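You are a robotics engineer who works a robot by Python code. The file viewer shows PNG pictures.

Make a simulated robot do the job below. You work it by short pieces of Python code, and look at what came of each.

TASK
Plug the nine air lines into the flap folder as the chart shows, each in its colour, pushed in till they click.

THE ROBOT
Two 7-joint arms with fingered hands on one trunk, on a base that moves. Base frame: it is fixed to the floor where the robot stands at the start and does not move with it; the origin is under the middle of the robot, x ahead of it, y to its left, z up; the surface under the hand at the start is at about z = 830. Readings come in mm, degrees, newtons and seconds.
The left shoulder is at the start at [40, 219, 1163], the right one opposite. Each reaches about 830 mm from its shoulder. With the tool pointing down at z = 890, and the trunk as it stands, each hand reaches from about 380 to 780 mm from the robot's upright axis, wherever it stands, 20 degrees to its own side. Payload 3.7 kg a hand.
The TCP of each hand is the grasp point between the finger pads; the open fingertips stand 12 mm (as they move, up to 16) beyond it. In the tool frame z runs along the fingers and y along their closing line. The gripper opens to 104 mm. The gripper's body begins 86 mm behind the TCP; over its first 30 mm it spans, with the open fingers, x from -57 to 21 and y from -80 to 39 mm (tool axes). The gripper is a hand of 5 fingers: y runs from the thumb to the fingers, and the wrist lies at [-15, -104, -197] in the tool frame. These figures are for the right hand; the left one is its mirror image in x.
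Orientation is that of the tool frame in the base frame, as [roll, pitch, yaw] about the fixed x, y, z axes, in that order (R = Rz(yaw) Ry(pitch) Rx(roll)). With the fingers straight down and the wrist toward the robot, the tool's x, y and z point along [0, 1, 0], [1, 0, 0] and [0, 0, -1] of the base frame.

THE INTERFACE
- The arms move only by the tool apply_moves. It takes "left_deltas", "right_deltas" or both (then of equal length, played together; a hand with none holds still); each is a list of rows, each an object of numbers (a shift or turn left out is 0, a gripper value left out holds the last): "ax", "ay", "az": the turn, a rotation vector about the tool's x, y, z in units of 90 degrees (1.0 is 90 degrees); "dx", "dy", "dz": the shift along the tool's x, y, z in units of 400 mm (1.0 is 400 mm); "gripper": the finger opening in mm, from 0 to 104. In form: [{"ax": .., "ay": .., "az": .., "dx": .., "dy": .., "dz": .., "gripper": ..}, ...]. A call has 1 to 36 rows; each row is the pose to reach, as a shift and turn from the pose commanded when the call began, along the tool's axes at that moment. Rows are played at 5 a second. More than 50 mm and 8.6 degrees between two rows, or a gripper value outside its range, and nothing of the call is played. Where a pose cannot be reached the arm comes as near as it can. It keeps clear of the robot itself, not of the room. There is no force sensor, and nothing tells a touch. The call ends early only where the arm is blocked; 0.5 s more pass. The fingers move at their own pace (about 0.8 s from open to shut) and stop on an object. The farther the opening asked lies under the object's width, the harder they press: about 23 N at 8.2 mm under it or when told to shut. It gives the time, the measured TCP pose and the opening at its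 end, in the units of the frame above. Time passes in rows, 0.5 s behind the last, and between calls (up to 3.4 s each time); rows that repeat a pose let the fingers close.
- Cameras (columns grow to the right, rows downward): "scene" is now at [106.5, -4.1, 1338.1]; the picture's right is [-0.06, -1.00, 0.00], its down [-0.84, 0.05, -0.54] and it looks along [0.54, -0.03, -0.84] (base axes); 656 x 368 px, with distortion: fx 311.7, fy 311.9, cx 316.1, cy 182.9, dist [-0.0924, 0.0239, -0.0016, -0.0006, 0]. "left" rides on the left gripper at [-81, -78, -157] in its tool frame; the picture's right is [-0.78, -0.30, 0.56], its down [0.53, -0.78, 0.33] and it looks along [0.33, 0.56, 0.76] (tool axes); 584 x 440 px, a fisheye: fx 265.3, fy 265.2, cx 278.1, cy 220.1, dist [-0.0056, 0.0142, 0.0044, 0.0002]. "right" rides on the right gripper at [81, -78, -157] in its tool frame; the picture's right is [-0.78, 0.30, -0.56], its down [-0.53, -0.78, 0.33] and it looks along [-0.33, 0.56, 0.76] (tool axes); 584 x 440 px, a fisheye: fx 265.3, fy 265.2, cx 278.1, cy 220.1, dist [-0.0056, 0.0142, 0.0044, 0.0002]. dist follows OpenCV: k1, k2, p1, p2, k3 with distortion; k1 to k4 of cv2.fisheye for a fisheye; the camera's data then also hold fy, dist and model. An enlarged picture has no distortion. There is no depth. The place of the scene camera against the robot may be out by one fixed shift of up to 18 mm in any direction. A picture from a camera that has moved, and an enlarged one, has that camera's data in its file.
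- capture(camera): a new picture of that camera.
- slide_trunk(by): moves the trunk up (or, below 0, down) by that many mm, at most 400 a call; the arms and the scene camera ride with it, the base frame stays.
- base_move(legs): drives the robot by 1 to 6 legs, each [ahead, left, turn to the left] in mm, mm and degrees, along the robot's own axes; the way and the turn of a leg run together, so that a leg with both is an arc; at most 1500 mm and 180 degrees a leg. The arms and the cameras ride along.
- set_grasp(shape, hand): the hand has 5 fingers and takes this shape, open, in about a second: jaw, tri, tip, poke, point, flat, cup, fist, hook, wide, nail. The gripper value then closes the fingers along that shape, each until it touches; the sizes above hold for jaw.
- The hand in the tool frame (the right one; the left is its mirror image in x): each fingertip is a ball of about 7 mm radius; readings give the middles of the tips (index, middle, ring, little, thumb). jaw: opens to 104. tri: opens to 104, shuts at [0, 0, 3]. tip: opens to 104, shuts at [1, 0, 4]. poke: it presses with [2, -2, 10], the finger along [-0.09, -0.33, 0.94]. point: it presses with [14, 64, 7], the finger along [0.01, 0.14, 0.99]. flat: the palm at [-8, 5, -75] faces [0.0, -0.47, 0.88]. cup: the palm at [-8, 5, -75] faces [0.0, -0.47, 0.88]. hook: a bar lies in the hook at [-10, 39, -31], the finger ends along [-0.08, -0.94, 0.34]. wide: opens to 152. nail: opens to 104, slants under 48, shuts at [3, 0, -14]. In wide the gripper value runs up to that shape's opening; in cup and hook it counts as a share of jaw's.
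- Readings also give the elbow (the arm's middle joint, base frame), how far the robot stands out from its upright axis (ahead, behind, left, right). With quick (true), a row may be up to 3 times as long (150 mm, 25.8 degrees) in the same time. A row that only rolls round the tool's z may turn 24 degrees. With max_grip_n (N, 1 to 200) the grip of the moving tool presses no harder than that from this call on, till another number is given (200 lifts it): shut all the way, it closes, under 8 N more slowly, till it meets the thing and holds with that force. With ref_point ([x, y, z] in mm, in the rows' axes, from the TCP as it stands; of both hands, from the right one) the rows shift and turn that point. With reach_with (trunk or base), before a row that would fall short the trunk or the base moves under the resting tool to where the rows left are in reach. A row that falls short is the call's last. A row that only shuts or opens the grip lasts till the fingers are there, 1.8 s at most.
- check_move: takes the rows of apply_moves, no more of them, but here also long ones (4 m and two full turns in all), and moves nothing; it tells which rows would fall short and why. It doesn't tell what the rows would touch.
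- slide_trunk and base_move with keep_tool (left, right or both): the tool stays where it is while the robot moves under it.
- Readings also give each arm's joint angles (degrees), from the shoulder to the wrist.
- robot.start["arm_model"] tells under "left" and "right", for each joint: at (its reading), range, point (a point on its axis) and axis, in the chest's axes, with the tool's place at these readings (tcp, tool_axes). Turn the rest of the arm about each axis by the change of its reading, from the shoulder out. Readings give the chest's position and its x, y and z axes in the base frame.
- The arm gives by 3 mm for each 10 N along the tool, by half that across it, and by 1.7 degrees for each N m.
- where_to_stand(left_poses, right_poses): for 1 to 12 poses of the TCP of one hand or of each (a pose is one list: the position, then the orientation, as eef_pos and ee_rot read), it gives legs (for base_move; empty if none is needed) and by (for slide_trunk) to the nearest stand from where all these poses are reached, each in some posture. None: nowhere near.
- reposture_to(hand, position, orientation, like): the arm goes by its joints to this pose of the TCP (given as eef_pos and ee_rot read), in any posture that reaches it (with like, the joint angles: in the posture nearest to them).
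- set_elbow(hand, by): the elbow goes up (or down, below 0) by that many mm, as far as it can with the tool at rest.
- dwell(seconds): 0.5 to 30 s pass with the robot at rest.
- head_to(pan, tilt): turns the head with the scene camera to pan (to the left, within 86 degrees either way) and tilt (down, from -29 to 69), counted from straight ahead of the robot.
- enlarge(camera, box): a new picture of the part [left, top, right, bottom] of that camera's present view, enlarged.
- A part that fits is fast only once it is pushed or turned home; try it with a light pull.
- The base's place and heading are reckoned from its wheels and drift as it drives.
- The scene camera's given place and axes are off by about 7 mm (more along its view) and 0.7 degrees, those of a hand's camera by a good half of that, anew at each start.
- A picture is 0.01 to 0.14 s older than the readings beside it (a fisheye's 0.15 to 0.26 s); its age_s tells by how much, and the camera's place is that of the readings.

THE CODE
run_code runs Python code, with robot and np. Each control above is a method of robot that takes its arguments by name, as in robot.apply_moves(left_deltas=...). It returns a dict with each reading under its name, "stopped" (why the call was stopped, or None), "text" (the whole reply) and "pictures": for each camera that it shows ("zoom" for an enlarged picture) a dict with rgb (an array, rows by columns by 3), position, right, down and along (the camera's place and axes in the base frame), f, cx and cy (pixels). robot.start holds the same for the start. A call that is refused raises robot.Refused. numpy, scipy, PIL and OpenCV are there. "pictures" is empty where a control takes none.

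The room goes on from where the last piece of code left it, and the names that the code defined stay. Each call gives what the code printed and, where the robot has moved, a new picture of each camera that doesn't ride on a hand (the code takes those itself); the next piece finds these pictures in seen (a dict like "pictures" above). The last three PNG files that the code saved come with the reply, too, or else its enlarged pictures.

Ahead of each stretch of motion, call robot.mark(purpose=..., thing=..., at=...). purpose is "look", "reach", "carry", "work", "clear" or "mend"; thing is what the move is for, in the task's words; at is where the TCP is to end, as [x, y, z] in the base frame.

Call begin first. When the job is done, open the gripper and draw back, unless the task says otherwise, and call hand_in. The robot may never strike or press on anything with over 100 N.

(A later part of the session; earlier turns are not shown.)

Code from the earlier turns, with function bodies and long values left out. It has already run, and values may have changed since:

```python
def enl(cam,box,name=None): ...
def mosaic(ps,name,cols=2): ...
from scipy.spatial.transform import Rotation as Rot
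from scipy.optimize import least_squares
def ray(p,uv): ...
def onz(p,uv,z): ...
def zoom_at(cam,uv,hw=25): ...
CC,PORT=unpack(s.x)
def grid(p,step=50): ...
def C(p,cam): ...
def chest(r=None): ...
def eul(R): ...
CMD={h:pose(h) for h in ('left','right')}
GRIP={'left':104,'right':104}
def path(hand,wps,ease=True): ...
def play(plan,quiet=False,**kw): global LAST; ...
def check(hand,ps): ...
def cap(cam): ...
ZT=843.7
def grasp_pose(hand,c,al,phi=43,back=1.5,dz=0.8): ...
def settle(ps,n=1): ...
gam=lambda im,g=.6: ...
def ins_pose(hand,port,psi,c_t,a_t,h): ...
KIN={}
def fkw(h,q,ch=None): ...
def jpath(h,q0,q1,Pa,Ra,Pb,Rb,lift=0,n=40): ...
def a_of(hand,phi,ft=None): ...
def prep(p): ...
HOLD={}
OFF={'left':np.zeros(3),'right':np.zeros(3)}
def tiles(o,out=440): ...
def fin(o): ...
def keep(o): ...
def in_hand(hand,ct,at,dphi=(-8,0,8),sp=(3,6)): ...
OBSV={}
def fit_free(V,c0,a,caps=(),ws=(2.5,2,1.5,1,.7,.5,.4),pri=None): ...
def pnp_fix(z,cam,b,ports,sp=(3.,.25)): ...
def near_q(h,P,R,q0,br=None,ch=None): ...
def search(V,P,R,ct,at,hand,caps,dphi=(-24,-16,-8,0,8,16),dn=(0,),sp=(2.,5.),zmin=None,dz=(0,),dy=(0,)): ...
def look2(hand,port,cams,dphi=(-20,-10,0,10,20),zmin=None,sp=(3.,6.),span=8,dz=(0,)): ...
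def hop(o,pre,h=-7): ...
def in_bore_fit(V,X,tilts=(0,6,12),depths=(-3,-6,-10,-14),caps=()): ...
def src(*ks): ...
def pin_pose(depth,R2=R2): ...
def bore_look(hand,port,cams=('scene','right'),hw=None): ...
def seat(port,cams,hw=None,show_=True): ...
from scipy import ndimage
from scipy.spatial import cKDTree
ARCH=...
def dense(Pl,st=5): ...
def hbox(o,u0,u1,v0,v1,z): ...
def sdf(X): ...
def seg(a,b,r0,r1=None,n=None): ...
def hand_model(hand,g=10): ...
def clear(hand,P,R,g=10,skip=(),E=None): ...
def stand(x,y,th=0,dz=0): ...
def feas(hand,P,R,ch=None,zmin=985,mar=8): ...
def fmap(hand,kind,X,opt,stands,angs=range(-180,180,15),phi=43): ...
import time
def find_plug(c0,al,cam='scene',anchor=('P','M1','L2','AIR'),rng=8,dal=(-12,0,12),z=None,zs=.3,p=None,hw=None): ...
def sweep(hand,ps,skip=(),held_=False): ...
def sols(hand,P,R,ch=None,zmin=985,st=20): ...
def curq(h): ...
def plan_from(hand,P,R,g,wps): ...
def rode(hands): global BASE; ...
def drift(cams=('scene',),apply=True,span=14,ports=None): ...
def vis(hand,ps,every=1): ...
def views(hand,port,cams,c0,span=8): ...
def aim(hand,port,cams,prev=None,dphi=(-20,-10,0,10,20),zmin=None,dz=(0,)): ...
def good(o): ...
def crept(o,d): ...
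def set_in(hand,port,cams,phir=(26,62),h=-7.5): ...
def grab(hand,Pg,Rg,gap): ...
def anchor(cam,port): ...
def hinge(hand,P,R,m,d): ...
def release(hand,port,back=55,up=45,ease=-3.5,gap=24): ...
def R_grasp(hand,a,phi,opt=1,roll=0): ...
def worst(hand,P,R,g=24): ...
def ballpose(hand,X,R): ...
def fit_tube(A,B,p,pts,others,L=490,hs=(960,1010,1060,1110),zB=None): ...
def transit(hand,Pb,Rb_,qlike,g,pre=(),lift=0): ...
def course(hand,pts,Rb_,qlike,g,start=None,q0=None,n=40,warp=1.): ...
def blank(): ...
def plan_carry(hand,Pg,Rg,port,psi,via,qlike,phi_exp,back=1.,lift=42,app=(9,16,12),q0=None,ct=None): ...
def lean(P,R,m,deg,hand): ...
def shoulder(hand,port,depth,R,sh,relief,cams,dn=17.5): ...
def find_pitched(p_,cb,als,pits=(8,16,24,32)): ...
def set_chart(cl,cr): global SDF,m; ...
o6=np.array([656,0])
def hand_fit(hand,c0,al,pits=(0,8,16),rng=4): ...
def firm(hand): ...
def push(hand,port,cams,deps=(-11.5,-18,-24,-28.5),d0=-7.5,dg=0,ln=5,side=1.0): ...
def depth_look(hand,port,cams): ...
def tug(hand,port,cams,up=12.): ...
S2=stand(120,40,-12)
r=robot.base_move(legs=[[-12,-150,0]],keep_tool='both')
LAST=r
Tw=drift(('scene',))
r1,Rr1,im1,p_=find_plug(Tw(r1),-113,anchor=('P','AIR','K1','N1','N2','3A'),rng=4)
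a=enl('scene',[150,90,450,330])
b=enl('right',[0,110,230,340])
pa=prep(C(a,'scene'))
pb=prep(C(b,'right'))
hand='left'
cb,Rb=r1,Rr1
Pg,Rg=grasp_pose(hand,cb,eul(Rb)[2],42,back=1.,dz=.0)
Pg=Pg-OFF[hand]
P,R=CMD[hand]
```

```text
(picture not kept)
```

```python
def jsweep(hand,q1,n=14):
    q0=curq(hand);ps=[fkw(hand,q0+(np.array(q1)-q0)*t)+(GRIP[hand],) for t in np.linspace(0,1,n)];print([p[0].round().astype(int).tolist() for p in ps[::2]]);sweep(hand,ps)
for Pt_ in((456,368,960),(500,340,1020),(480,330,1050)):
  for ql in([65,110,-105,121,-24,31,134],[100,100,-135,121,-45,35,150]):
    q1=near_q(hand,np.array(Pt_,float),Rg,np.array(ql,float),br=1);print(Pt_,q1.round());jsweep(hand,q1)
blank()
```

```text
(456, 368, 960) [ 73. 118. -97. 125. -36.  41. 153.]
[[369, 46, 992], [437, 38, 1003], [498, 72, 991], [533, 134, 965], [534, 207, 938], [511, 279, 928], [475, 341, 942]]
hard  99 99 99 99 99 97 76 68 64 73 82 99 99 99
plugs 99 99 98 90 91 89 99 99 99 99 99 99 99 99
arch  21 0 -7 -1 -6 -8 10 18 43 75 99 99 99 99
tips  52 35 6 -5 2 15 7 19 45 75 99 99 99 99
(456, 368, 960) [ 100.  122. -112.  125.  -53.   51.  168.]
[[369, 46, 992], [452, 48, 1005], [521, 91, 1001], [559, 158, 982], [560, 232, 960], [530, 296, 946], [483, 347, 950]]
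hard  99 99 99 99 99 97 86 83 84 99 99 99 99 99
plugs 99 99 99 99 99 99 99 99 99 99 99 99 99 99
arch  21 -3 -2 0 12 26 41 56 77 99 99 99 99 99
tips  52 28 -4 8 18 25 40 54 77 99 99 99 99 99
(500, 340, 1020) [ 60. 113. -73. 125. -36.  41. 168.]
[[369, 46, 992], [428, 25, 1013], [489, 48, 1015], [533, 103, 1000], [549, 175, 983], [540, 250, 980], [515, 314, 1000]]
hard  99 99 99 99 99 99 99 98 96 96 99 99 99 99
plugs 99 99 99 96 95 99 99 99 99 99 99 99 99 99
arch  21 2 -8 7 11 11 10 28 52 73 99 99 99 99
tips  52 40 15 0 4 17 16 17 38 61 90 99 99 99
(500, 340, 1020) [ 60. 113. -73. 125. -36.  41. 168.]
[[369, 46, 992], [428, 25, 1013], [489, 48, 1015], [533, 103, 1000], [549, 175, 983], [540, 250, 980], [515, 314, 1000]]
hard  99 99 99 99 99 99 99 98 96 96 99 99 99 99
plugs 99 99 99 96 95 99 99 99 99 99 99 99 99 99
arch  21 2 -8 7 11 11 10 28 52 73 99 99 99 99
tips  52 40 15 0 4 17 16 17 38 61 90 99 99 99
(480, 330, 1050) [ 50. 120. -62. 130. -27.  39. 164.]
[[369, 46, 992], [422, 23, 1019], [481, 47, 1024], [523, 106, 1011], [536, 181, 997], [522, 255, 1000], [495, 312, 1027]]
hard  99 99 99 99 99 99 99 99 99 99 99 99 99 99
plugs 99 99 99 99 99 99 99 99 99 99 99 99 99 99
arch  21 6 -8 0 16 17 15 34 56 81 99 99 99 99
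tips  52 39 19 -6 10 14 9 16 42 66 96 99 99 99
(480, 330, 1050) [ 50. 120. -62. 130. -27.  39. 164.]
[[369, 46, 992], [422, 23, 1019], [481, 47, 1024], [523, 106, 1011], [536, 181, 997], [522, 255, 1000], [495, 312, 1027]]
hard  99 99 99 99 99 99 99 99 99 99 99 99 99 99
plugs 99 99 99 99 99 99 99 99 99 99 99 99 99 99
arch  21 6 -8 0 16 17 15 34 56 81 99 99 99 99
tips  52 39 19 -6 10 14 9 16 42 66 96 99 99 99
at 235 s; pictures: a.png
```

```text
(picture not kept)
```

```python
rng_=np.random.default_rng(1);q0=curq(hand);q1=near_q(hand,Pg+[0,0,60],Rg,np.array([65,110,-105,121,-24,31,134.]),br=1);A=np.vstack([dense(v) for v in ARCH.values()]);TA=cKDTree(A);S=hand_model(hand,24);S=np.vstack([S,[0,19,3,8],[0,-19,3,8]])
def lineclear(qa,qb,n=9):
    c=[];L=0;pp=None
    for t in np.linspace(0,1,n)[1:]:
        p,r=fkw(hand,qa+(qb-qa)*t);X=p+S[:,:3]@r.T;c.append(min((TA.query(X)[0]-S[:,3]-3).min(),(sdf(X)-S[:,3]).min()-15))
        if pp is not None: L+=np.linalg.norm(p-pp)
        pp=p
    return min(c),L
best=[]
for i in range(1500):
    qm=q0+(q1-q0)*rng_.uniform(.3,.7)+rng_.normal(0,1,7)*[18,15,15,7,20,15,20];qm=np.clip(qm,KIN[hand]['rg'][:,0]+10,KIN[hand]['rg'][:,1]-8)
    c1_,L1=lineclear(q0,qm)
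    if c1_<12: continue
    c2_,L2=lineclear(qm,q1);best.append((min(c1_,c2_,28)*8-L1-L2-(np.abs(qm-q0).max()+np.abs(qm-q1).max()),c1_,c2_,qm))
best.sort(key=lambda x:-x[0]);print(q1.round())
for s_,c1_,c2_,qm in best[:5]:
    p,r=fkw(hand,qm);P1,R1=Pg+[0,0,60],Rg
    wps=[(p_,r_,24) for p_,r_,_ in jpath(hand,q0,qm,*CMD[hand],p,r,n=12)+jpath(hand,qm,q1,p,r,P1,R1,n=20)];ps=path(hand,wps)
    print(round(s_),round(c1_),round(c2_),qm.round(),p.round(),len(ps),check(hand,ps)[:120].replace('\n',' '))
blank()
```

```text
[  65.  110. -105.  121.  -24.   31.  134.]
-834 13 44 [ 119.   87. -109.  136. -103.  -18.  134.] [ 582.  174. 1274.] 27 every row is in reach left 
-837 14 36 [ 125.   80. -126.  134. -133.  -46.  164.] [ 486.  127. 1251.] 27 every row is in reach left 
-1088 14 44 [ 160.   70. -115.  133.  -91.   -9.  159.] [ 464.  100. 1430.] 29 every row is in reach left
at 235 s; pictures: scene, a.png
```

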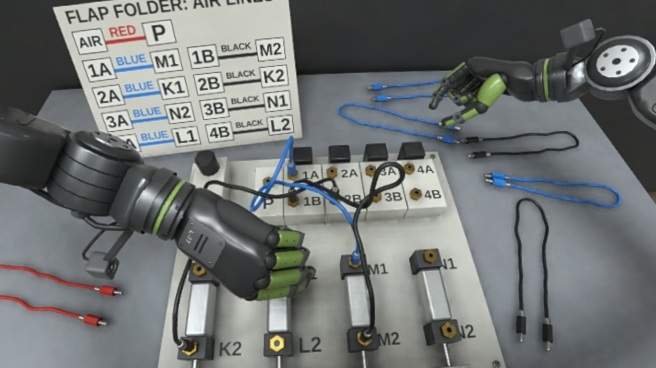

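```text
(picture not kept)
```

```python
def opt_joint(hand,q0,q1,g=24,clr=18,n=16,skip=(),held_=False,init=None):
    A=np.vstack([dense(v) for k,v in ARCH.items() if k not in skip]);TA=cKDTree(A);S=np.vstack([hand_model(hand,g),[0,g/2+7,3,8],[0,-g/2-7,3,8]])
    if held_: ct,at=HOLD[hand];S=np.vstack([S]+[np.r_[ct+at*s,8] for s in(-20,0,22)])
    lo,hi=KIN[hand]['rg'][:,0]+6,KIN[hand]['rg'][:,1]-6;lo=np.minimum(lo,np.minimum(q0,q1));hi=np.maximum(hi,np.maximum(q0,q1));T=np.linspace(0,1,n+1)[:,None];ch=chest()
    cur=lambda x,T=T:q0+(q1-q0)*T+3*T*(1-T)**2*x[:7]+3*T*T*(1-T)*x[7:]
    ramp=np.minimum(1,np.minimum(T[:,0],1-T[:,0])*5)
    def f(x):
        Q=cur(x);ps=[fkw(hand,q,ch) for q in Q];r=[];Pp=np.array([p for p,_ in ps])
        for (p,R),k in zip(ps[1:-1],ramp[1:-1]):
            X=p+S[:,:3]@R.T;r+=[np.linalg.norm(np.clip(clr*k-(TA.query(X)[0]-S[:,3]-3),0,None))*3,np.linalg.norm(np.clip(12+25*k-(sdf(X)-S[:,3]),0,None))*3]
        return np.r_[r,np.diff(Pp,axis=0).ravel()*.5,[np.linalg.norm(ps[i][1]-ps[i+1][1])*80 for i in range(n)],x*.12,(np.clip(Q-hi,0,None)+np.clip(lo-Q,0,None)).ravel()*8]
    s=min([least_squares(f,x0,diff_step=None,x_scale=10,max_nfev=25) for x0 in(init or [np.zeros(14)])],key=lambda s:s.cost);print('cost',round(s.cost));return cur(s.x,np.linspace(0,1,41)[:,None])
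def pinned(hand,Q,Pa,Ra,Pb,Rb,g):
    pa,ra=fkw(hand,Q[0]);pb,rb=fkw(hand,Q[-1]);ea=Rot.from_matrix(Ra@ra.T).as_rotvec();eb=Rot.from_matrix(Rb@rb.T).as_rotvec();out=[]
    for q,t in list(zip(Q,np.linspace(0,1,len(Q))))[1:]:
        p,r=fkw(hand,q);out.append((p+(Pa-pa)*(1-t)+(Pb-pb)*t,Rot.from_rotvec(ea*(1-t)+eb*t).as_matrix()@r,g))
    return out
t0=time.time();d=(best[1][3]-(q0+q1)/2)*.6;Q=opt_joint(hand,q0,q1,init=[np.r_[d,d*.5]]);print(time.time()-t0);print(Q[::5].round())
wps=pinned(hand,Q,*CMD[hand],Pg+[0,0,60],Rg,24)+[(Pg+[0,0,20],Rg,24,20)];ps=settle(path(hand,wps));t=check(hand,ps);print(len(ps),t);sweep(hand,ps);vis(hand,ps,4);blank()
```

```text
cost 4933
5.048117637634277
[[ 127.   34. -146.  138. -140.  -24.  168.]
 [ 127.   43. -141.  138. -124.  -22.  168.]
 [ 124.   53. -136.  138. -109.  -16.  167.]
 [ 119.   65. -131.  138.  -95.   -8.  164.]
 [ 112.   76. -126.  138.  -81.    1.  160.]
 [ 102.   87. -121.  136.  -67.   11.  155.]
 [  91.   97. -115.  133.  -53.   20.  149.]
 [  79.  105. -110.  128.  -39.   27.  142.]
 [  65.  110. -105.  121.  -24.   31.  134.]]
22 every row is in reach
left 
hard  99 99 99 99 99 99 99 99 99 99 99 99 99 91 86 80 86 85 73 53 33 33
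plugs 99 99 99 99 99 99 99 99 99 99 99 99 99 99 99 99 99 99 99 99 99 99
arch  13 12 12 19 28 39 50 56 48 39 36 39 35 44 59 79 99 99 99 99 99 99
tips  39 28 19 17 21 29 40 49 40 28 17 21 21 32 49 73 99 99 99 99 99 99
[ 386.   36. 1015.] rear az 34 el 80 wrist [ 458.  215. 1129.] cam [ 393.  226. 1044.]
[ 455.   36. 1068.] rear az 44 el 63 wrist [ 468.  245. 1145.] cam [ 385.  215. 1084.]
[ 509.   93. 1051.] rear az 44 el 47 wrist [ 472.  297. 1134.] cam [ 390.  235. 1104.]
[509. 180. 984.] rear az 42 el 29 wrist [ 466.  368. 1097.] cam [ 397.  286. 1100.]
[468. 288. 919.] rear az 50 el 10 wrist [ 439.  469. 1048.] cam [ 400.  374. 1078.]
[457. 365. 851.] rear az 60 el 4 wrist [416. 537. 988.] cam [ 402.  436. 1022.]
at 235 s; pictures: scene, a.png
```

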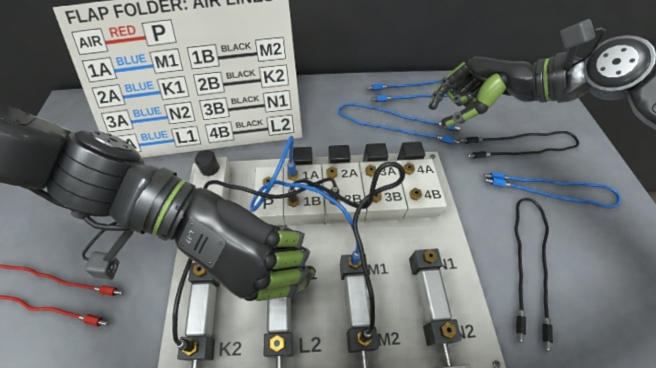

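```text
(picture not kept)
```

```python
w=pinned(hand,Q,*CMD[hand],Pg+[0,0,60],Rg,24);w=[(p+[0,0,16*np.sin(np.pi*(i+1)/40)],r,g) for i,(p,r,g) in enumerate(w)]
ps=settle(path(hand,w+[(Pg+[0,0,20],Rg,24,20)]));t=check(hand,ps);print(t)
if 'every row' in t:
    play({hand:ps});c,Rr,im=hand_fit(hand,cb,-113,pits=(0,))
    OBSV['right']=cap('right');a=enl('scene',[150,90,450,330]);b=enl('right',[0,110,230,340]);l=enl('left',[200,0,584,384]);mosaic([grid(dict(rgb=gam(x['rgb'],.75))) for x in(a,b,l)]+[im],'a.png')
else: blank()
```

```text
every row is in reach
left 
left t 240.5 pos [456.7 364.9 850.5] err [ 0.11  0.37 -0.88] rot err 0.71 gap 24.6 q [  88.  109. -128.  117.  -35.   31.  138.] elbow [193.7, 623.1, 1158.6] chest z 1171.1
plug seen [453.  364.9 830.2] [   1.6    2.6 -111.4] [(97, 147)] from the pinch (tool) [13.9 -1.1 14.2]
at 240 s; pictures: scene, a.png
```

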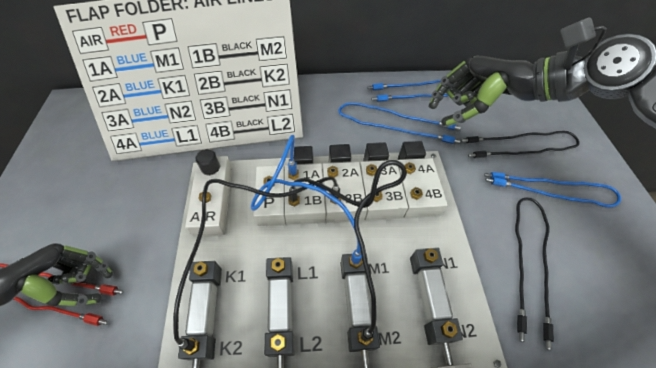

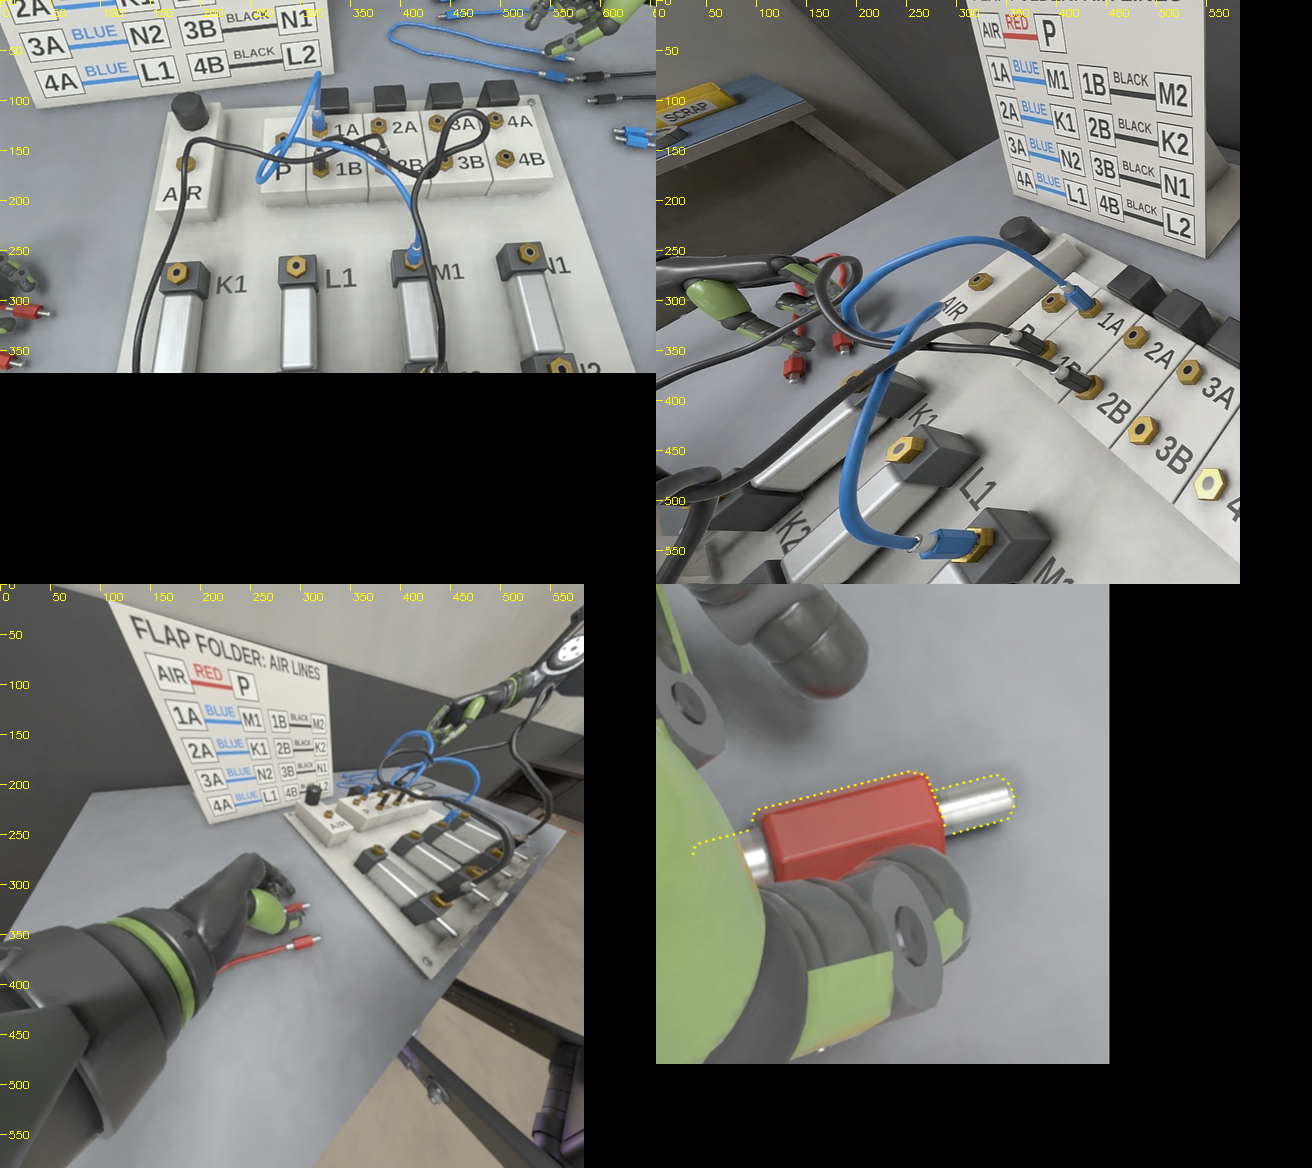

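```python
cred,Rred=c,Rr
l=enl('left',[415,45,584,214]);mosaic([grid(dict(rgb=gam(l['rgb'],.75)))],'a.png',1)
```

```text
at 240 s; pictures: a.png
```

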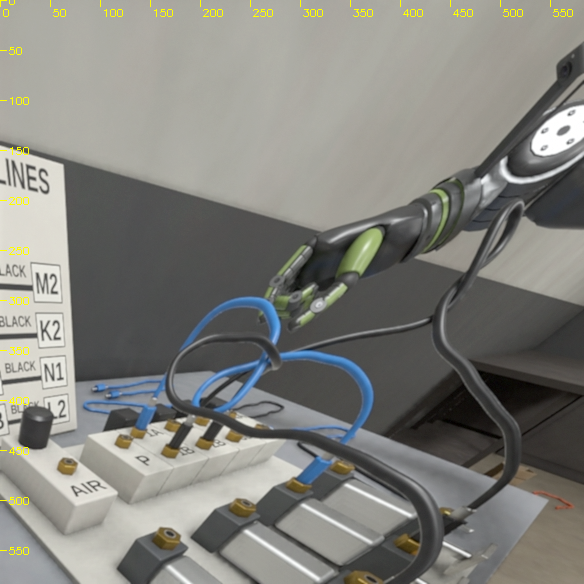

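```python
def tube2(A,B,p,u,q,v,st=3):
    """triangulate one tube from its ordered traces in two views"""
    U=dense(np.c_[np.array(u,float),np.zeros(len(u))],st)[:,:2];V=dense(np.c_[np.array(v,float),np.zeros(len(v))],st)[:,:2];D=ray(p,U);E=ray(q,V);w=p['position']-q['position']
    b=D@E.T;d=(D@w)[:,None];e=(E@w)[None];s=(b*e-d)/(1-b*b);t=(e-b*d)/(1-b*b);X1=p['position']+s[...,None]*D[:,None];X2=q['position']+t[...,None]*E[None];cst=np.linalg.norm(X1-X2,axis=2)**2;X=(X1+X2)/2
    n,k=cst.shape;F=np.full((n,k),np.inf);F[0,0]=cst[0,0];Bk=np.zeros((n,k),int);st_=((1,1),(1,0),(0,1))
    for i in range(n):
        for j in range(k):
            for z_,(a_,b_) in enumerate(st_):
                if i>=a_ and j>=b_:
                    c=F[i-a_,j-b_]+cst[i,j]+.4*((X[i,j]-X[i-a_,j-b_])**2).sum()
                    if c<F[i,j]: F[i,j]=c;Bk[i,j]=z_
    i,j=n-1,k-1;T=[];er=[]
    while i>0 or j>0: T.append(X[i,j]);er.append(cst[i,j]**.5);a_,b_=st_[Bk[i,j]];i-=a_;j-=b_
    T=ndimage.gaussian_filter1d(dense(np.vstack([A,T[::-1],B]),3),2.5,axis=0,mode='nearest');print('length',len(dense(T,1)),'miss %.1f max %.1f'%(np.mean(er),max(er)),dense(T,40).round().astype(int).tolist());return T
pa=prep(C(a,'scene'));pl=prep(C(l,'left'));top=lambda k:PORT[k]+[0,0,34]
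ARCH['1A']=tube2(top('1A'),top('M1'),pa,[(319,108),(318,72),(305,92),(285,128),(266,158),(258,179),(268,177),(280,156),(295,142),(325,143),(365,158),(398,183),(412,212),(414,238)],pl,[(155,397),(175,358),(205,318),(240,301),(268,306),(275,328),(262,368),(235,395),(205,410),(197,398),(215,378),(250,362),(300,355),(345,365),(367,392),(360,422),(335,445)])
ARCH['1B']=tube2(top('1B'),top('M2'),pa,[(322,148),(335,138),(360,145),(390,165),(418,175),(445,158),(472,143),(486,126),(476,111),(455,118),(437,148),(420,180),(414,205),(426,245),(437,295),(441,345),(436,372)],pl,[(190,418),(215,388),(260,362),(320,342),(380,331),(430,320),(465,285),(500,245),(520,215),(515,204),(497,225),(470,270),(445,305),(438,335),(455,365),(485,400),(508,435),(512,465),(495,492),(465,512)])
ARCH['2B']=tube2(top('2B'),top('K2'),pa,[(383,148),(376,137),(350,142),(320,155),(285,160),(250,155),(220,143),(197,139),(187,152),(184,190),(175,235),(155,285),(141,330),(138,372)],pl,[(218,410),(235,388),(262,372),(278,362),(268,345),(240,338),(205,341),(180,358),(171,382),(182,402),(215,420),(260,432),(310,438),(360,460),(405,485),(428,515),(430,550),(410,575)])
fmap('left','ins',PORT['P'],1,[(136,99,-12.2)],angs=range(-140,-60,10),phi=40);fmap('left','ins',PORT['AIR'],1,[(136,99,-12.2)],angs=range(-140,-20,10),phi=40);blank()
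```

```text
length 499 miss 1.0 max 5.8 [[569, 11, 921], [570, 8, 960], [555, 10, 996], [523, 27, 1010], [493, 52, 1005], [474, 78, 983], [483, 74, 953], [510, 52, 943], [492, 44, 975], [471, 11, 983], [443, -17, 983], [411, -35, 971], [389, -39, 940]]
length 502 miss 0.9 max 7.6 [[515, 21, 918], [510, 7, 945], [485, 9, 976], [456, -11, 995], [423, -28, 1009], [407, -56, 1029], [410, -85, 1055], [419, -66, 1062], [407, -48, 1028], [382, -33, 1003], [346, -33, 986], [310, -29, 968], [284, -24, 939]]
length 488 miss 0.8 max 7.4 [[501, -46, 918], [503, -15, 934], [494, 23, 942], [483, 52, 962], [472, 71, 988], [489, 105, 995], [512, 135, 985], [494, 154, 962], [456, 163, 960], [418, 172, 968], [381, 186, 972], [344, 199, 963], [328, 211, 929]]
left ins [561.  58. 885.] A
                 -140 -130 -120 -110 -100  -90  -80  -70
(136, 99, -12.2)    0    3    6   10   12   13   13   12
hard               -4    9   17   17   17   18   18   18
plugs              28   32   36   40   44   40   36   31
arch               33   38   39   33   23   12    2   -2
arch len            0    0    0    0    0    0    0   25
left ins [560. 174. 885.] A
                 -140 -130 -120 -110 -100  -90  -80  -70  -60  -50  -40  -30
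(136, 99, -12.2)    0    5    4    5    9   11   12   12   10   12   14   14
hard                0    1    5   11   17   17   17   17   18   18   18   18
plugs              99   99   99   99   99   99   99   99   99   99   99   99
arch               62   57   52   46   40   34   28   21   16   11    7    5
arch len            0    0    0    0    0    0    0    0    0    0    0    0
at 240 s; pictures: a.png
```

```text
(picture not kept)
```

```python
hand='left';cb=np.array([453.0,364.5,ZT]);Pg,Rg=grasp_pose(hand,cb,-112.3,42,back=1.5,dz=0.);Pg=Pg-OFF[hand]
cps,ok=plan_carry(hand,Pg,Rg,'P',-110,[(520,300,915),(575,200,948)],[88,18,-105,70,-25,82,15],38,back=1.5,app=(8,20,12));vis(hand,cps,5)
for cam in('right',): anchor(cam,'P')
if ok:
    if grab(hand,Pg,Rg,24):
        robot.mark(purpose='carry',thing='red air line plug to port P',at=list(cps[-1][0]));play({hand:cps})
        out=set_in(hand,'P',('left','right'),phir=(31,62));mosaic(sum([tiles(o,400) for o in out],[]),'a.png',2)
    else: mosaic([in_hand(hand,*HOLD[hand])[2]],'a.png',1)
else: blank()
```

```text
q [  92.  113. -126.  119.  -42.   35.  147.] -> [  88.   30. -106.   69.  -28.   92.    4.]
31 every row is in reach
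left 
hard  25 53 61 67 72 78 84 89 88 84 80 78 78 79 79 76 70 61 53 46 41 38 37 38 42 46 51 53 48 42 42
plugs 99 99 99 99 99 99 99 99 99 99 99 99 99 99 99 99 99 99 99 99 99 99 99 99 99 85 70 60 52 43 43
arch  99 99 99 99 99 99 99 99 99 99 99 97 89 82 75 69 63 57 51 45 39 34 28 25 23 23 26 28 29 31 31
tips  99 99 99 99 99 99 99 99 99 99 99 99 99 99 91 84 77 71 65 61 57 55 55 57 62 59 51 45 41 34 34
[456. 367. 843.] rear az 68 el -4 wrist [414. 539. 980.] cam [ 401.  438. 1014.]
[490. 333. 896.] rear az 42 el 9 wrist [ 492.  497. 1048.] cam [ 430.  410. 1062.]
[532. 285. 923.] rear az 10 el 25 wrist [ 576.  431. 1087.] cam [ 477.  393. 1073.]
[566. 228. 943.] rear az -19 el 43 wrist [ 641.  357. 1109.] cam [ 544.  375. 1067.]
[579. 164. 949.] rear az -47 el 62 wrist [ 684.  282. 1107.] cam [ 621.  332. 1035.]
[573.  96. 940.] rear az -71 el 84 wrist [ 712.  202. 1080.] cam [689. 244. 984.]
[562.  60. 926.] rear az 155 el nan wrist [ 710.  162. 1059.] cam [695. 197. 959.]
right P 0.91 [-3.4  0.2 -0.9]
left t 242.2 pos [457.1 366.4 832.3] err [ 0.68 -0.28  0.91] rot err 0.71 gap 6.4 q [  88.  106. -133.  114.  -27.   28.  129.] elbow [210.5, 623.3, 1166.9] chest z 1173.7
tips [ -1.3  11.8   4.9  -1.9 -14.    3.6]
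left t 249.4 pos [563.2  60.6 923.9] err [ 1.18  0.4  -1.89] rot err 0.61 gap 8.9 q [ 76.  30. -86.  71. -42.  95.  14.] elbow [523.0, 384.7, 1099.2] chest z 1169.9
t 249.4 tip [-1.1  5.5  9.6] tilt 13.5 phi 25.2 ct [-1.8 -0.9  6.9] ay 0.08 [(109, 168), (25, 84)] q [0.62 0.87] sh [-0.3  0.8 -1. ] tips [ -1.9  10.1   4.5  -2.3 -12.8   3.4] (3.9+0.3 s)
NOT LANDED
at 250 s; pictures: scene, a.png
```

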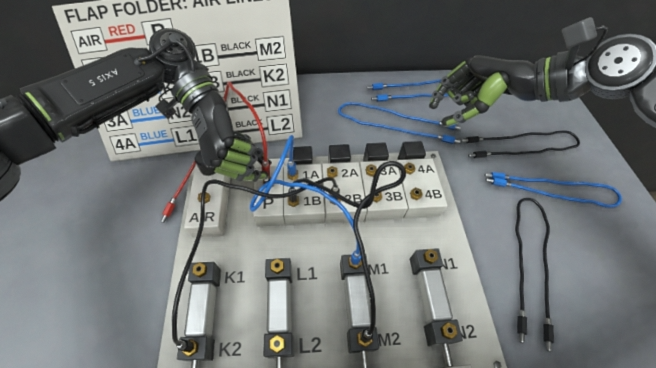

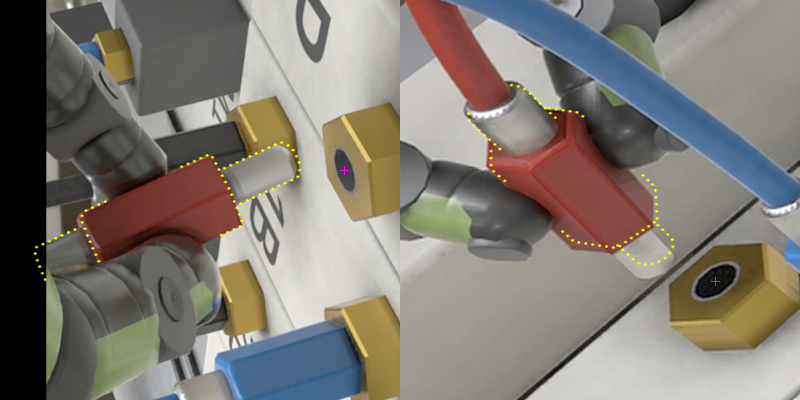

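```python
o=out[-1];keep(o);o=views(hand,'P',('left','right'),o['c']);P,R=CMD[hand];ct,at=HOLD[hand]
c,Rr,s_,cost=wide=max([fit_free(o['V'],o['P']+R@(ct+d),R@a_of(hand,ph_),o['caps']) for ph_ in(14,20,26,32) for d in([0,0,0],[0,2,3],[0,-2,-3],[-2,2,4],[2,-2,-4])],key=lambda x:x[2])
o.update(c=c,Rr=Rr,cost=cost,c1=c,R1=Rr);fin(o);print(o['tip'],o['phi'],o['ct'],o['at'],cost,o['q'],o['sh'],LAST['time']);mosaic(tiles(o,440),'a.png')
for psi in(-118,-110,-102,-94,-86):
    Pi,Ri=ins_pose(hand,'P',psi,o['ct'],o['at'],-8);print(psi,np.round(clear(hand,Pi,Ri)),worst(hand,Pi,Ri,10)[:2],len(feas(hand,Pi,Ri,mar=4)))
```

```text
[-5.94 -7.01  9.67] 52.345591646472194 [-0.56 -0.56  7.67] [-0.61  0.05  0.79] [(96, 154), (92, 103)] [0.6357606649398804, 0.7533423900604248] [-0.67  1.45 -1.58] 249.4
-118 [29. 37. 34.  0.] [([-1.0, 20.0, -16.0], 28), ([-0.0, -22.0, -18.0], 31)] 12
-110 [29. 40. 30.  0.] [([-1.0, 20.0, -16.0], 28), ([-0.0, -22.0, -18.0], 31)] 15
-102 [29. 42. 21.  0.] [([-1.0, 20.0, -16.0], 29), ([-0.0, -22.0, -18.0], 31)] 18
-94 [29. 42. 13.  0.] [([-1.0, 20.0, -16.0], 29), ([-0.0, -22.0, -18.0], 31)] 17
-86 [30. 38.  6.  0.] [([-1.0, 20.0, -16.0], 29), ([-0.0, -22.0, -18.0], 31)] 17
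at 253 s; pictures: a.png
```

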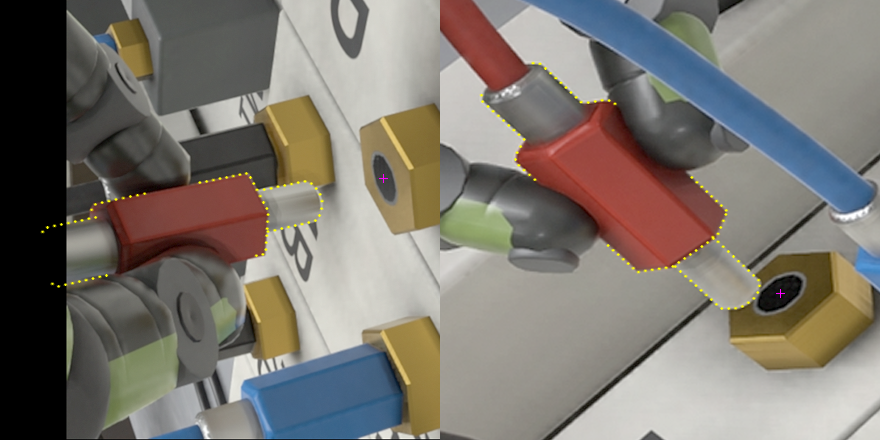

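```python
keep(o);out=set_in(hand,'P',('left','right'),phir=(30,75));mosaic(sum([tiles(o,400) for o in out],[]),'a.png',2)
```

```text
t 249.4 tip [ -7.7 -10.   10.2] tilt 21.2 phi 58.8 ct [-0.6 -0.6  8.4] ay 0.07 [(106, 147), (92, 104)] q [0.62 0.7 ] sh [-0.7  1.5 -1.6] tips [ -1.9  10.1   4.5  -2.3 -12.8   3.4] (9.9+0.2 s)
t 258.2 tip [-1.9 -5.1  4.3] tilt 8.5 phi 67.3 ct [ 0.2 -0.1  9.5] ay 0.05 [(111, 138), (85, 99)] q [0.55 0.7 ] sh [-0.8  1.4 -0.4] tips [ -1.9  10.1   4.5  -1.4 -12.7   3.2] (3.3+0.1 s)
left t 260.0 pos [565.3  65.  911. ] err [-0.07 -0.48  0.29] rot err 0.22 gap 7.0 q [ 83.  26. -94.  77. -52.  92.  28.] elbow [530.3, 365.5, 1139.7] chest z 1173.1
t 260.0 tip [-0.5 -0.9 -3.8] tilt 10.4 phi 69.3 ct [ 0.1 -0.8  7.8] ay 0.07 [(92, 123), (59, 83)] q [0.45 0.66] sh [-1.8 -0.1  1.8] tips [ -4.9  10.4   4.2   1.4 -13.1   3. ] (3.2+0.2 s)
at 260 s; pictures: scene, a.png
```

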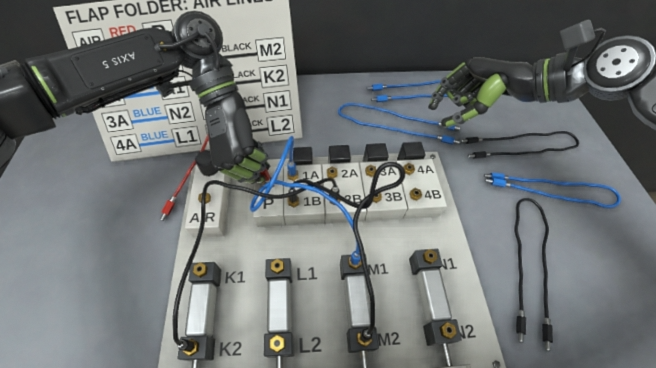

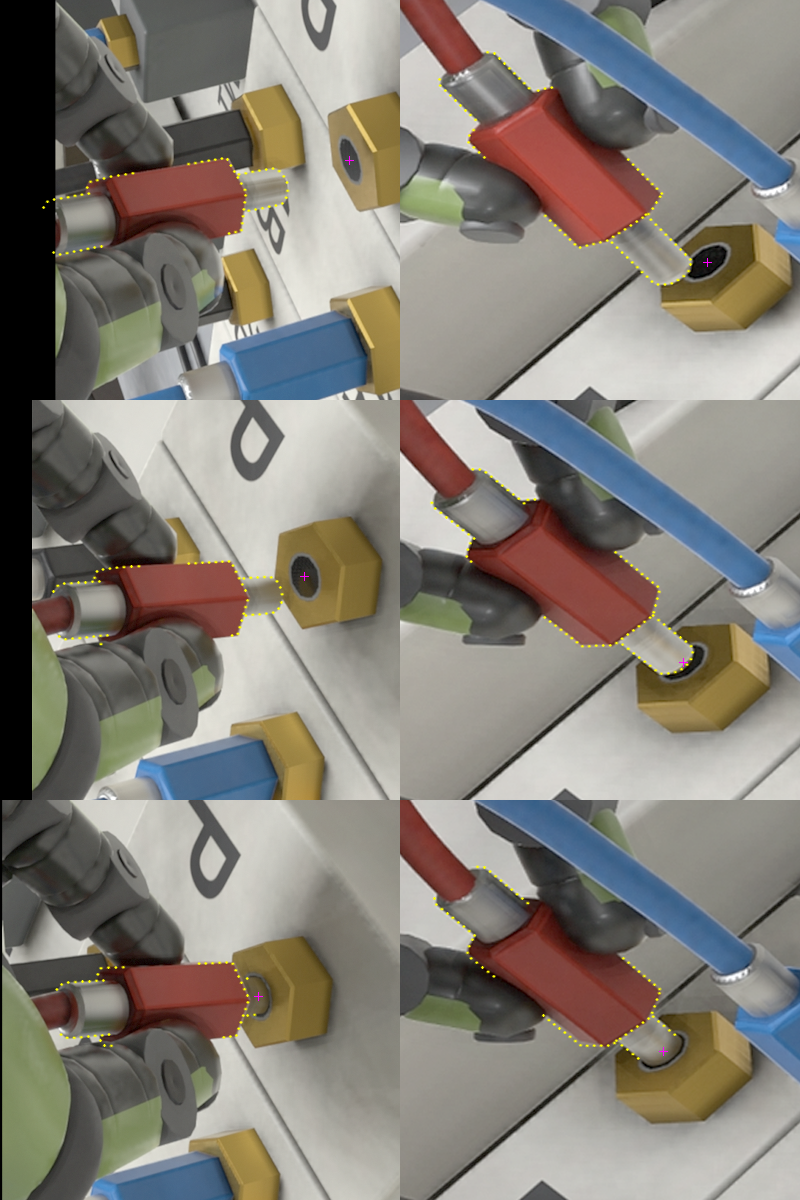

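```python
def lateral(o):
    m=o['P']+o['R']@o['ft'][[0,4]].mean(0);a=o['Rr'][:,0];p=o['c']+a*((m-o['c'])@a);return np.r_[(o['X']-p)[:2],0]
o=out[-1];P,R=CMD[hand];lt=lateral(o);print(lt)
robot.mark(purpose='work',thing='red air line plug into port P',at=list(P+lt-[0,0,10]))
play({hand:[(P+lt*.7,R,0),(P+lt-[0,0,2.5],R,0),(P+lt-[0,0,6],R,0)]});o=depth_look(hand,'P',('left','right'));tl=tiles(o,400);mosaic(tl,'a.png')
```

```text
[-1.29 -4.27  0.  ]
left t 261.2 pos [564.9  63.2 907. ] err [0.81 1.99 2.29] rot err 0.60 gap 5.6 q [ 83.  26. -94.  76. -52.  92.  28.] elbow [528.5, 360.3, 1137.7] chest z 1173.5
depth -7.7 axis [-0.03 -0.07 -1.  ] [(82, 107), (51, 62)] q [0.45 0.53] tips [ -2.1   8.8   3.3   2.  -13.2   3.3] along [-0.4, -3.9] phi 63
at 261 s; pictures: scene, a.png
```

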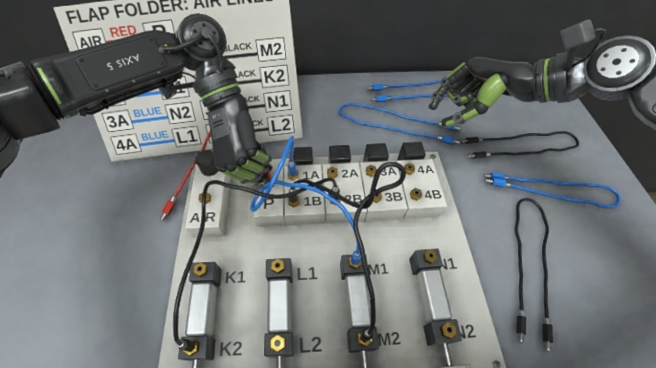

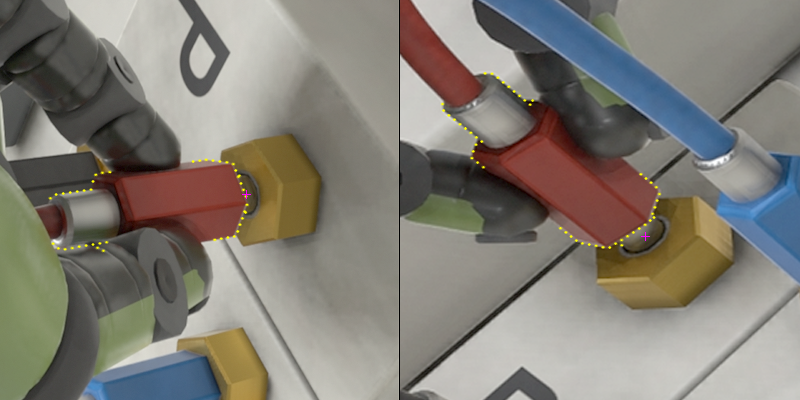

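```python
P,R=CMD[hand];lt=lateral(o);print(lt);CMD0=CMD[hand];m_=o['ft'][[0,4]].mean(0);ps=[]
for i,dep in enumerate((-17,-22.5,-27.5)):
    P2,R2=lean(P+lt,R,m_,3*(i+1)/3,hand);ps.append((P2+[0,0,dep+13.5],R2,0))
play({hand:ps});o=depth_look(hand,'P',('left','right'));mosaic(tiles(o,400),'a.png')
```

```text
[-0.57 -1.54  0.  ]
left t 262.1 pos [564.3  62.7 899.6] err [0.64 3.06 8.77] rot err 0.18 gap 5.8 q [ 82.  24. -94.  72. -51.  94.  26.] elbow [531.8, 349.9, 1129.4] chest z 1173.1
depth -14.0 axis [-0. -0. -1.] [(47, 66), (45, 52)] q [0.43 0.42] tips [ -2.1   8.8   3.3   3.  -11.9   3.1] along [0.2, -3.1] phi 59
at 262 s; pictures: scene, a.png
```

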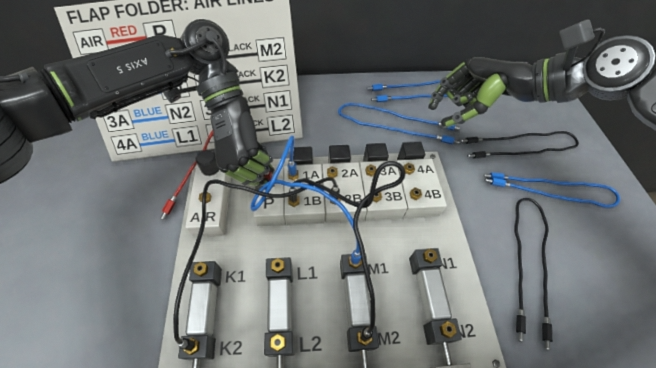

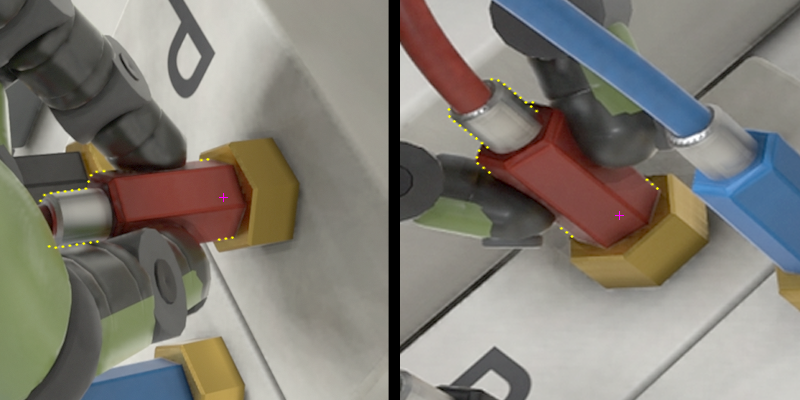

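```python
o=tug(hand,'P',('left','right'),up=12.)
a=enl('scene',[130,40,330,240]);b=enl('right',[50,90,220,260]);l=cap('left');mosaic([grid(dict(rgb=gam(x['rgb'],.75))) for x in(a,b,l)],'a.png',3)
```

```text
left t 262.9 pos [564.9  61.2 902.4] err [ 1.24  1.56 -0.43] rot err 0.63 gap 5.4 q [ 82.  24. -94.  73. -51.  94.  27.] elbow [533.0, 355.0, 1131.5] chest z 1174.1
depth -14.0 axis [-0.   -0.01 -1.  ] [(60, 73), (46, 61)] q [0.41 0.4 ] tips [ -2.1   8.8   3.3   2.1 -12.5   3.3] along [-2.1, -4.7] phi 59
at 263 s; pictures: scene, a.png
```

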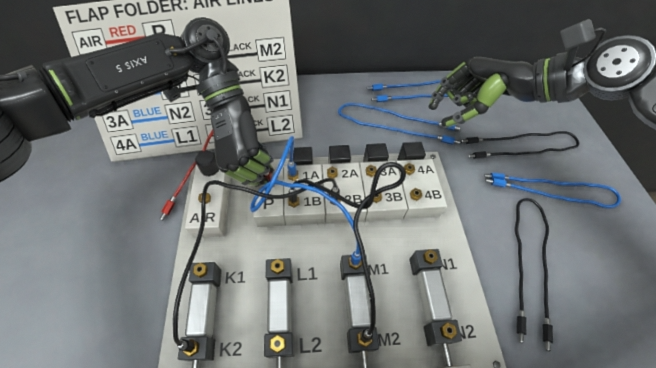

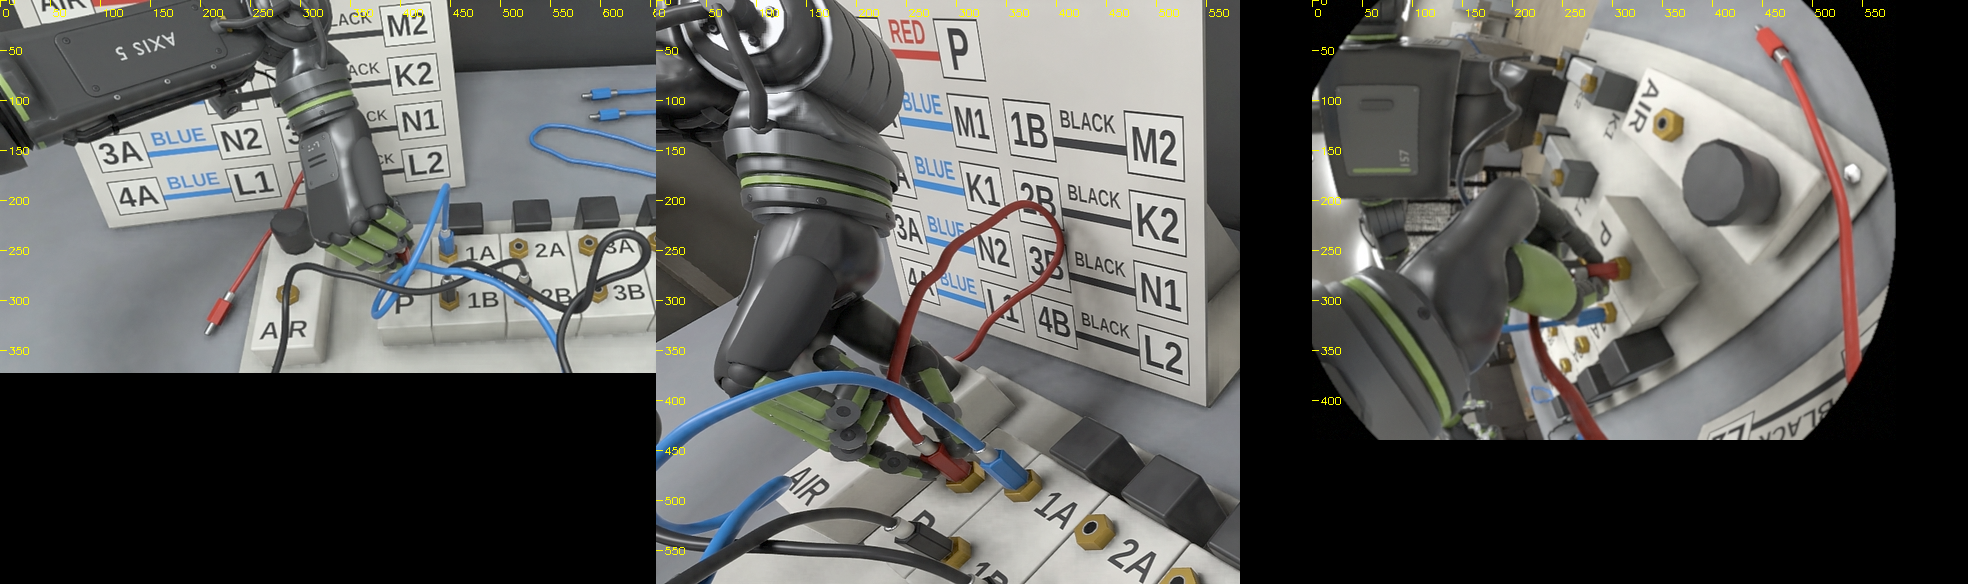

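```python
ps=release(hand,'P',back=70,up=70,ease=-.5);t=check(hand,ps);print(t);sweep(hand,ps)
if 'every row' in t: play({hand:ps})
b=cap('scene');z=zoom_at('scene',(172,200),50);p_=prep(pnp_fix(z,'scene',b,('K1','L1','N1','N2','3A','2A')));s=C(b,'scene')
c0=onz(s,np.array([168.,209]),833);cb,Rb,im=find_pitched(p_,c0,(135,150,165),pits=(0,8,16,24))
l=cap('left');mosaic([im,grid(dict(rgb=gam(z['rgb'],.8))),gam(l['rgb'],.8)],'a.png',3)
```

```text
every row is in reach
left 
hard  26 26 41 51 67
plugs 13 13 26 55 92
arch  21 21 26 18 37
tips  36 36 50 59 45
left t 265.2 pos [585.2 124.3 971.6] err [-0.95 -1.63 -0.73] rot err 0.36 gap 26.5 q [ 88.  33. -91.  76. -48. 103.  27.] elbow [524.3, 402.9, 1164.3] chest z 1173.5
scene tied to ['K1', 'L1', 'N1', 'N2', '3A', '2A'] [-0.87  0.22 -0.26 -0.01 -0.09  0.01]
[589.1 255.2 833. ] [ 20.6  13.  142. ] [(100, 115)]
[589.3 255.5 832.5] [ 20.4  11.3 143.3] [(83, 113)]
[584.4 255.  836.7] [ 32.9  21.4 135.9] [(70, 107)]
at 265 s; pictures: scene, a.png
```

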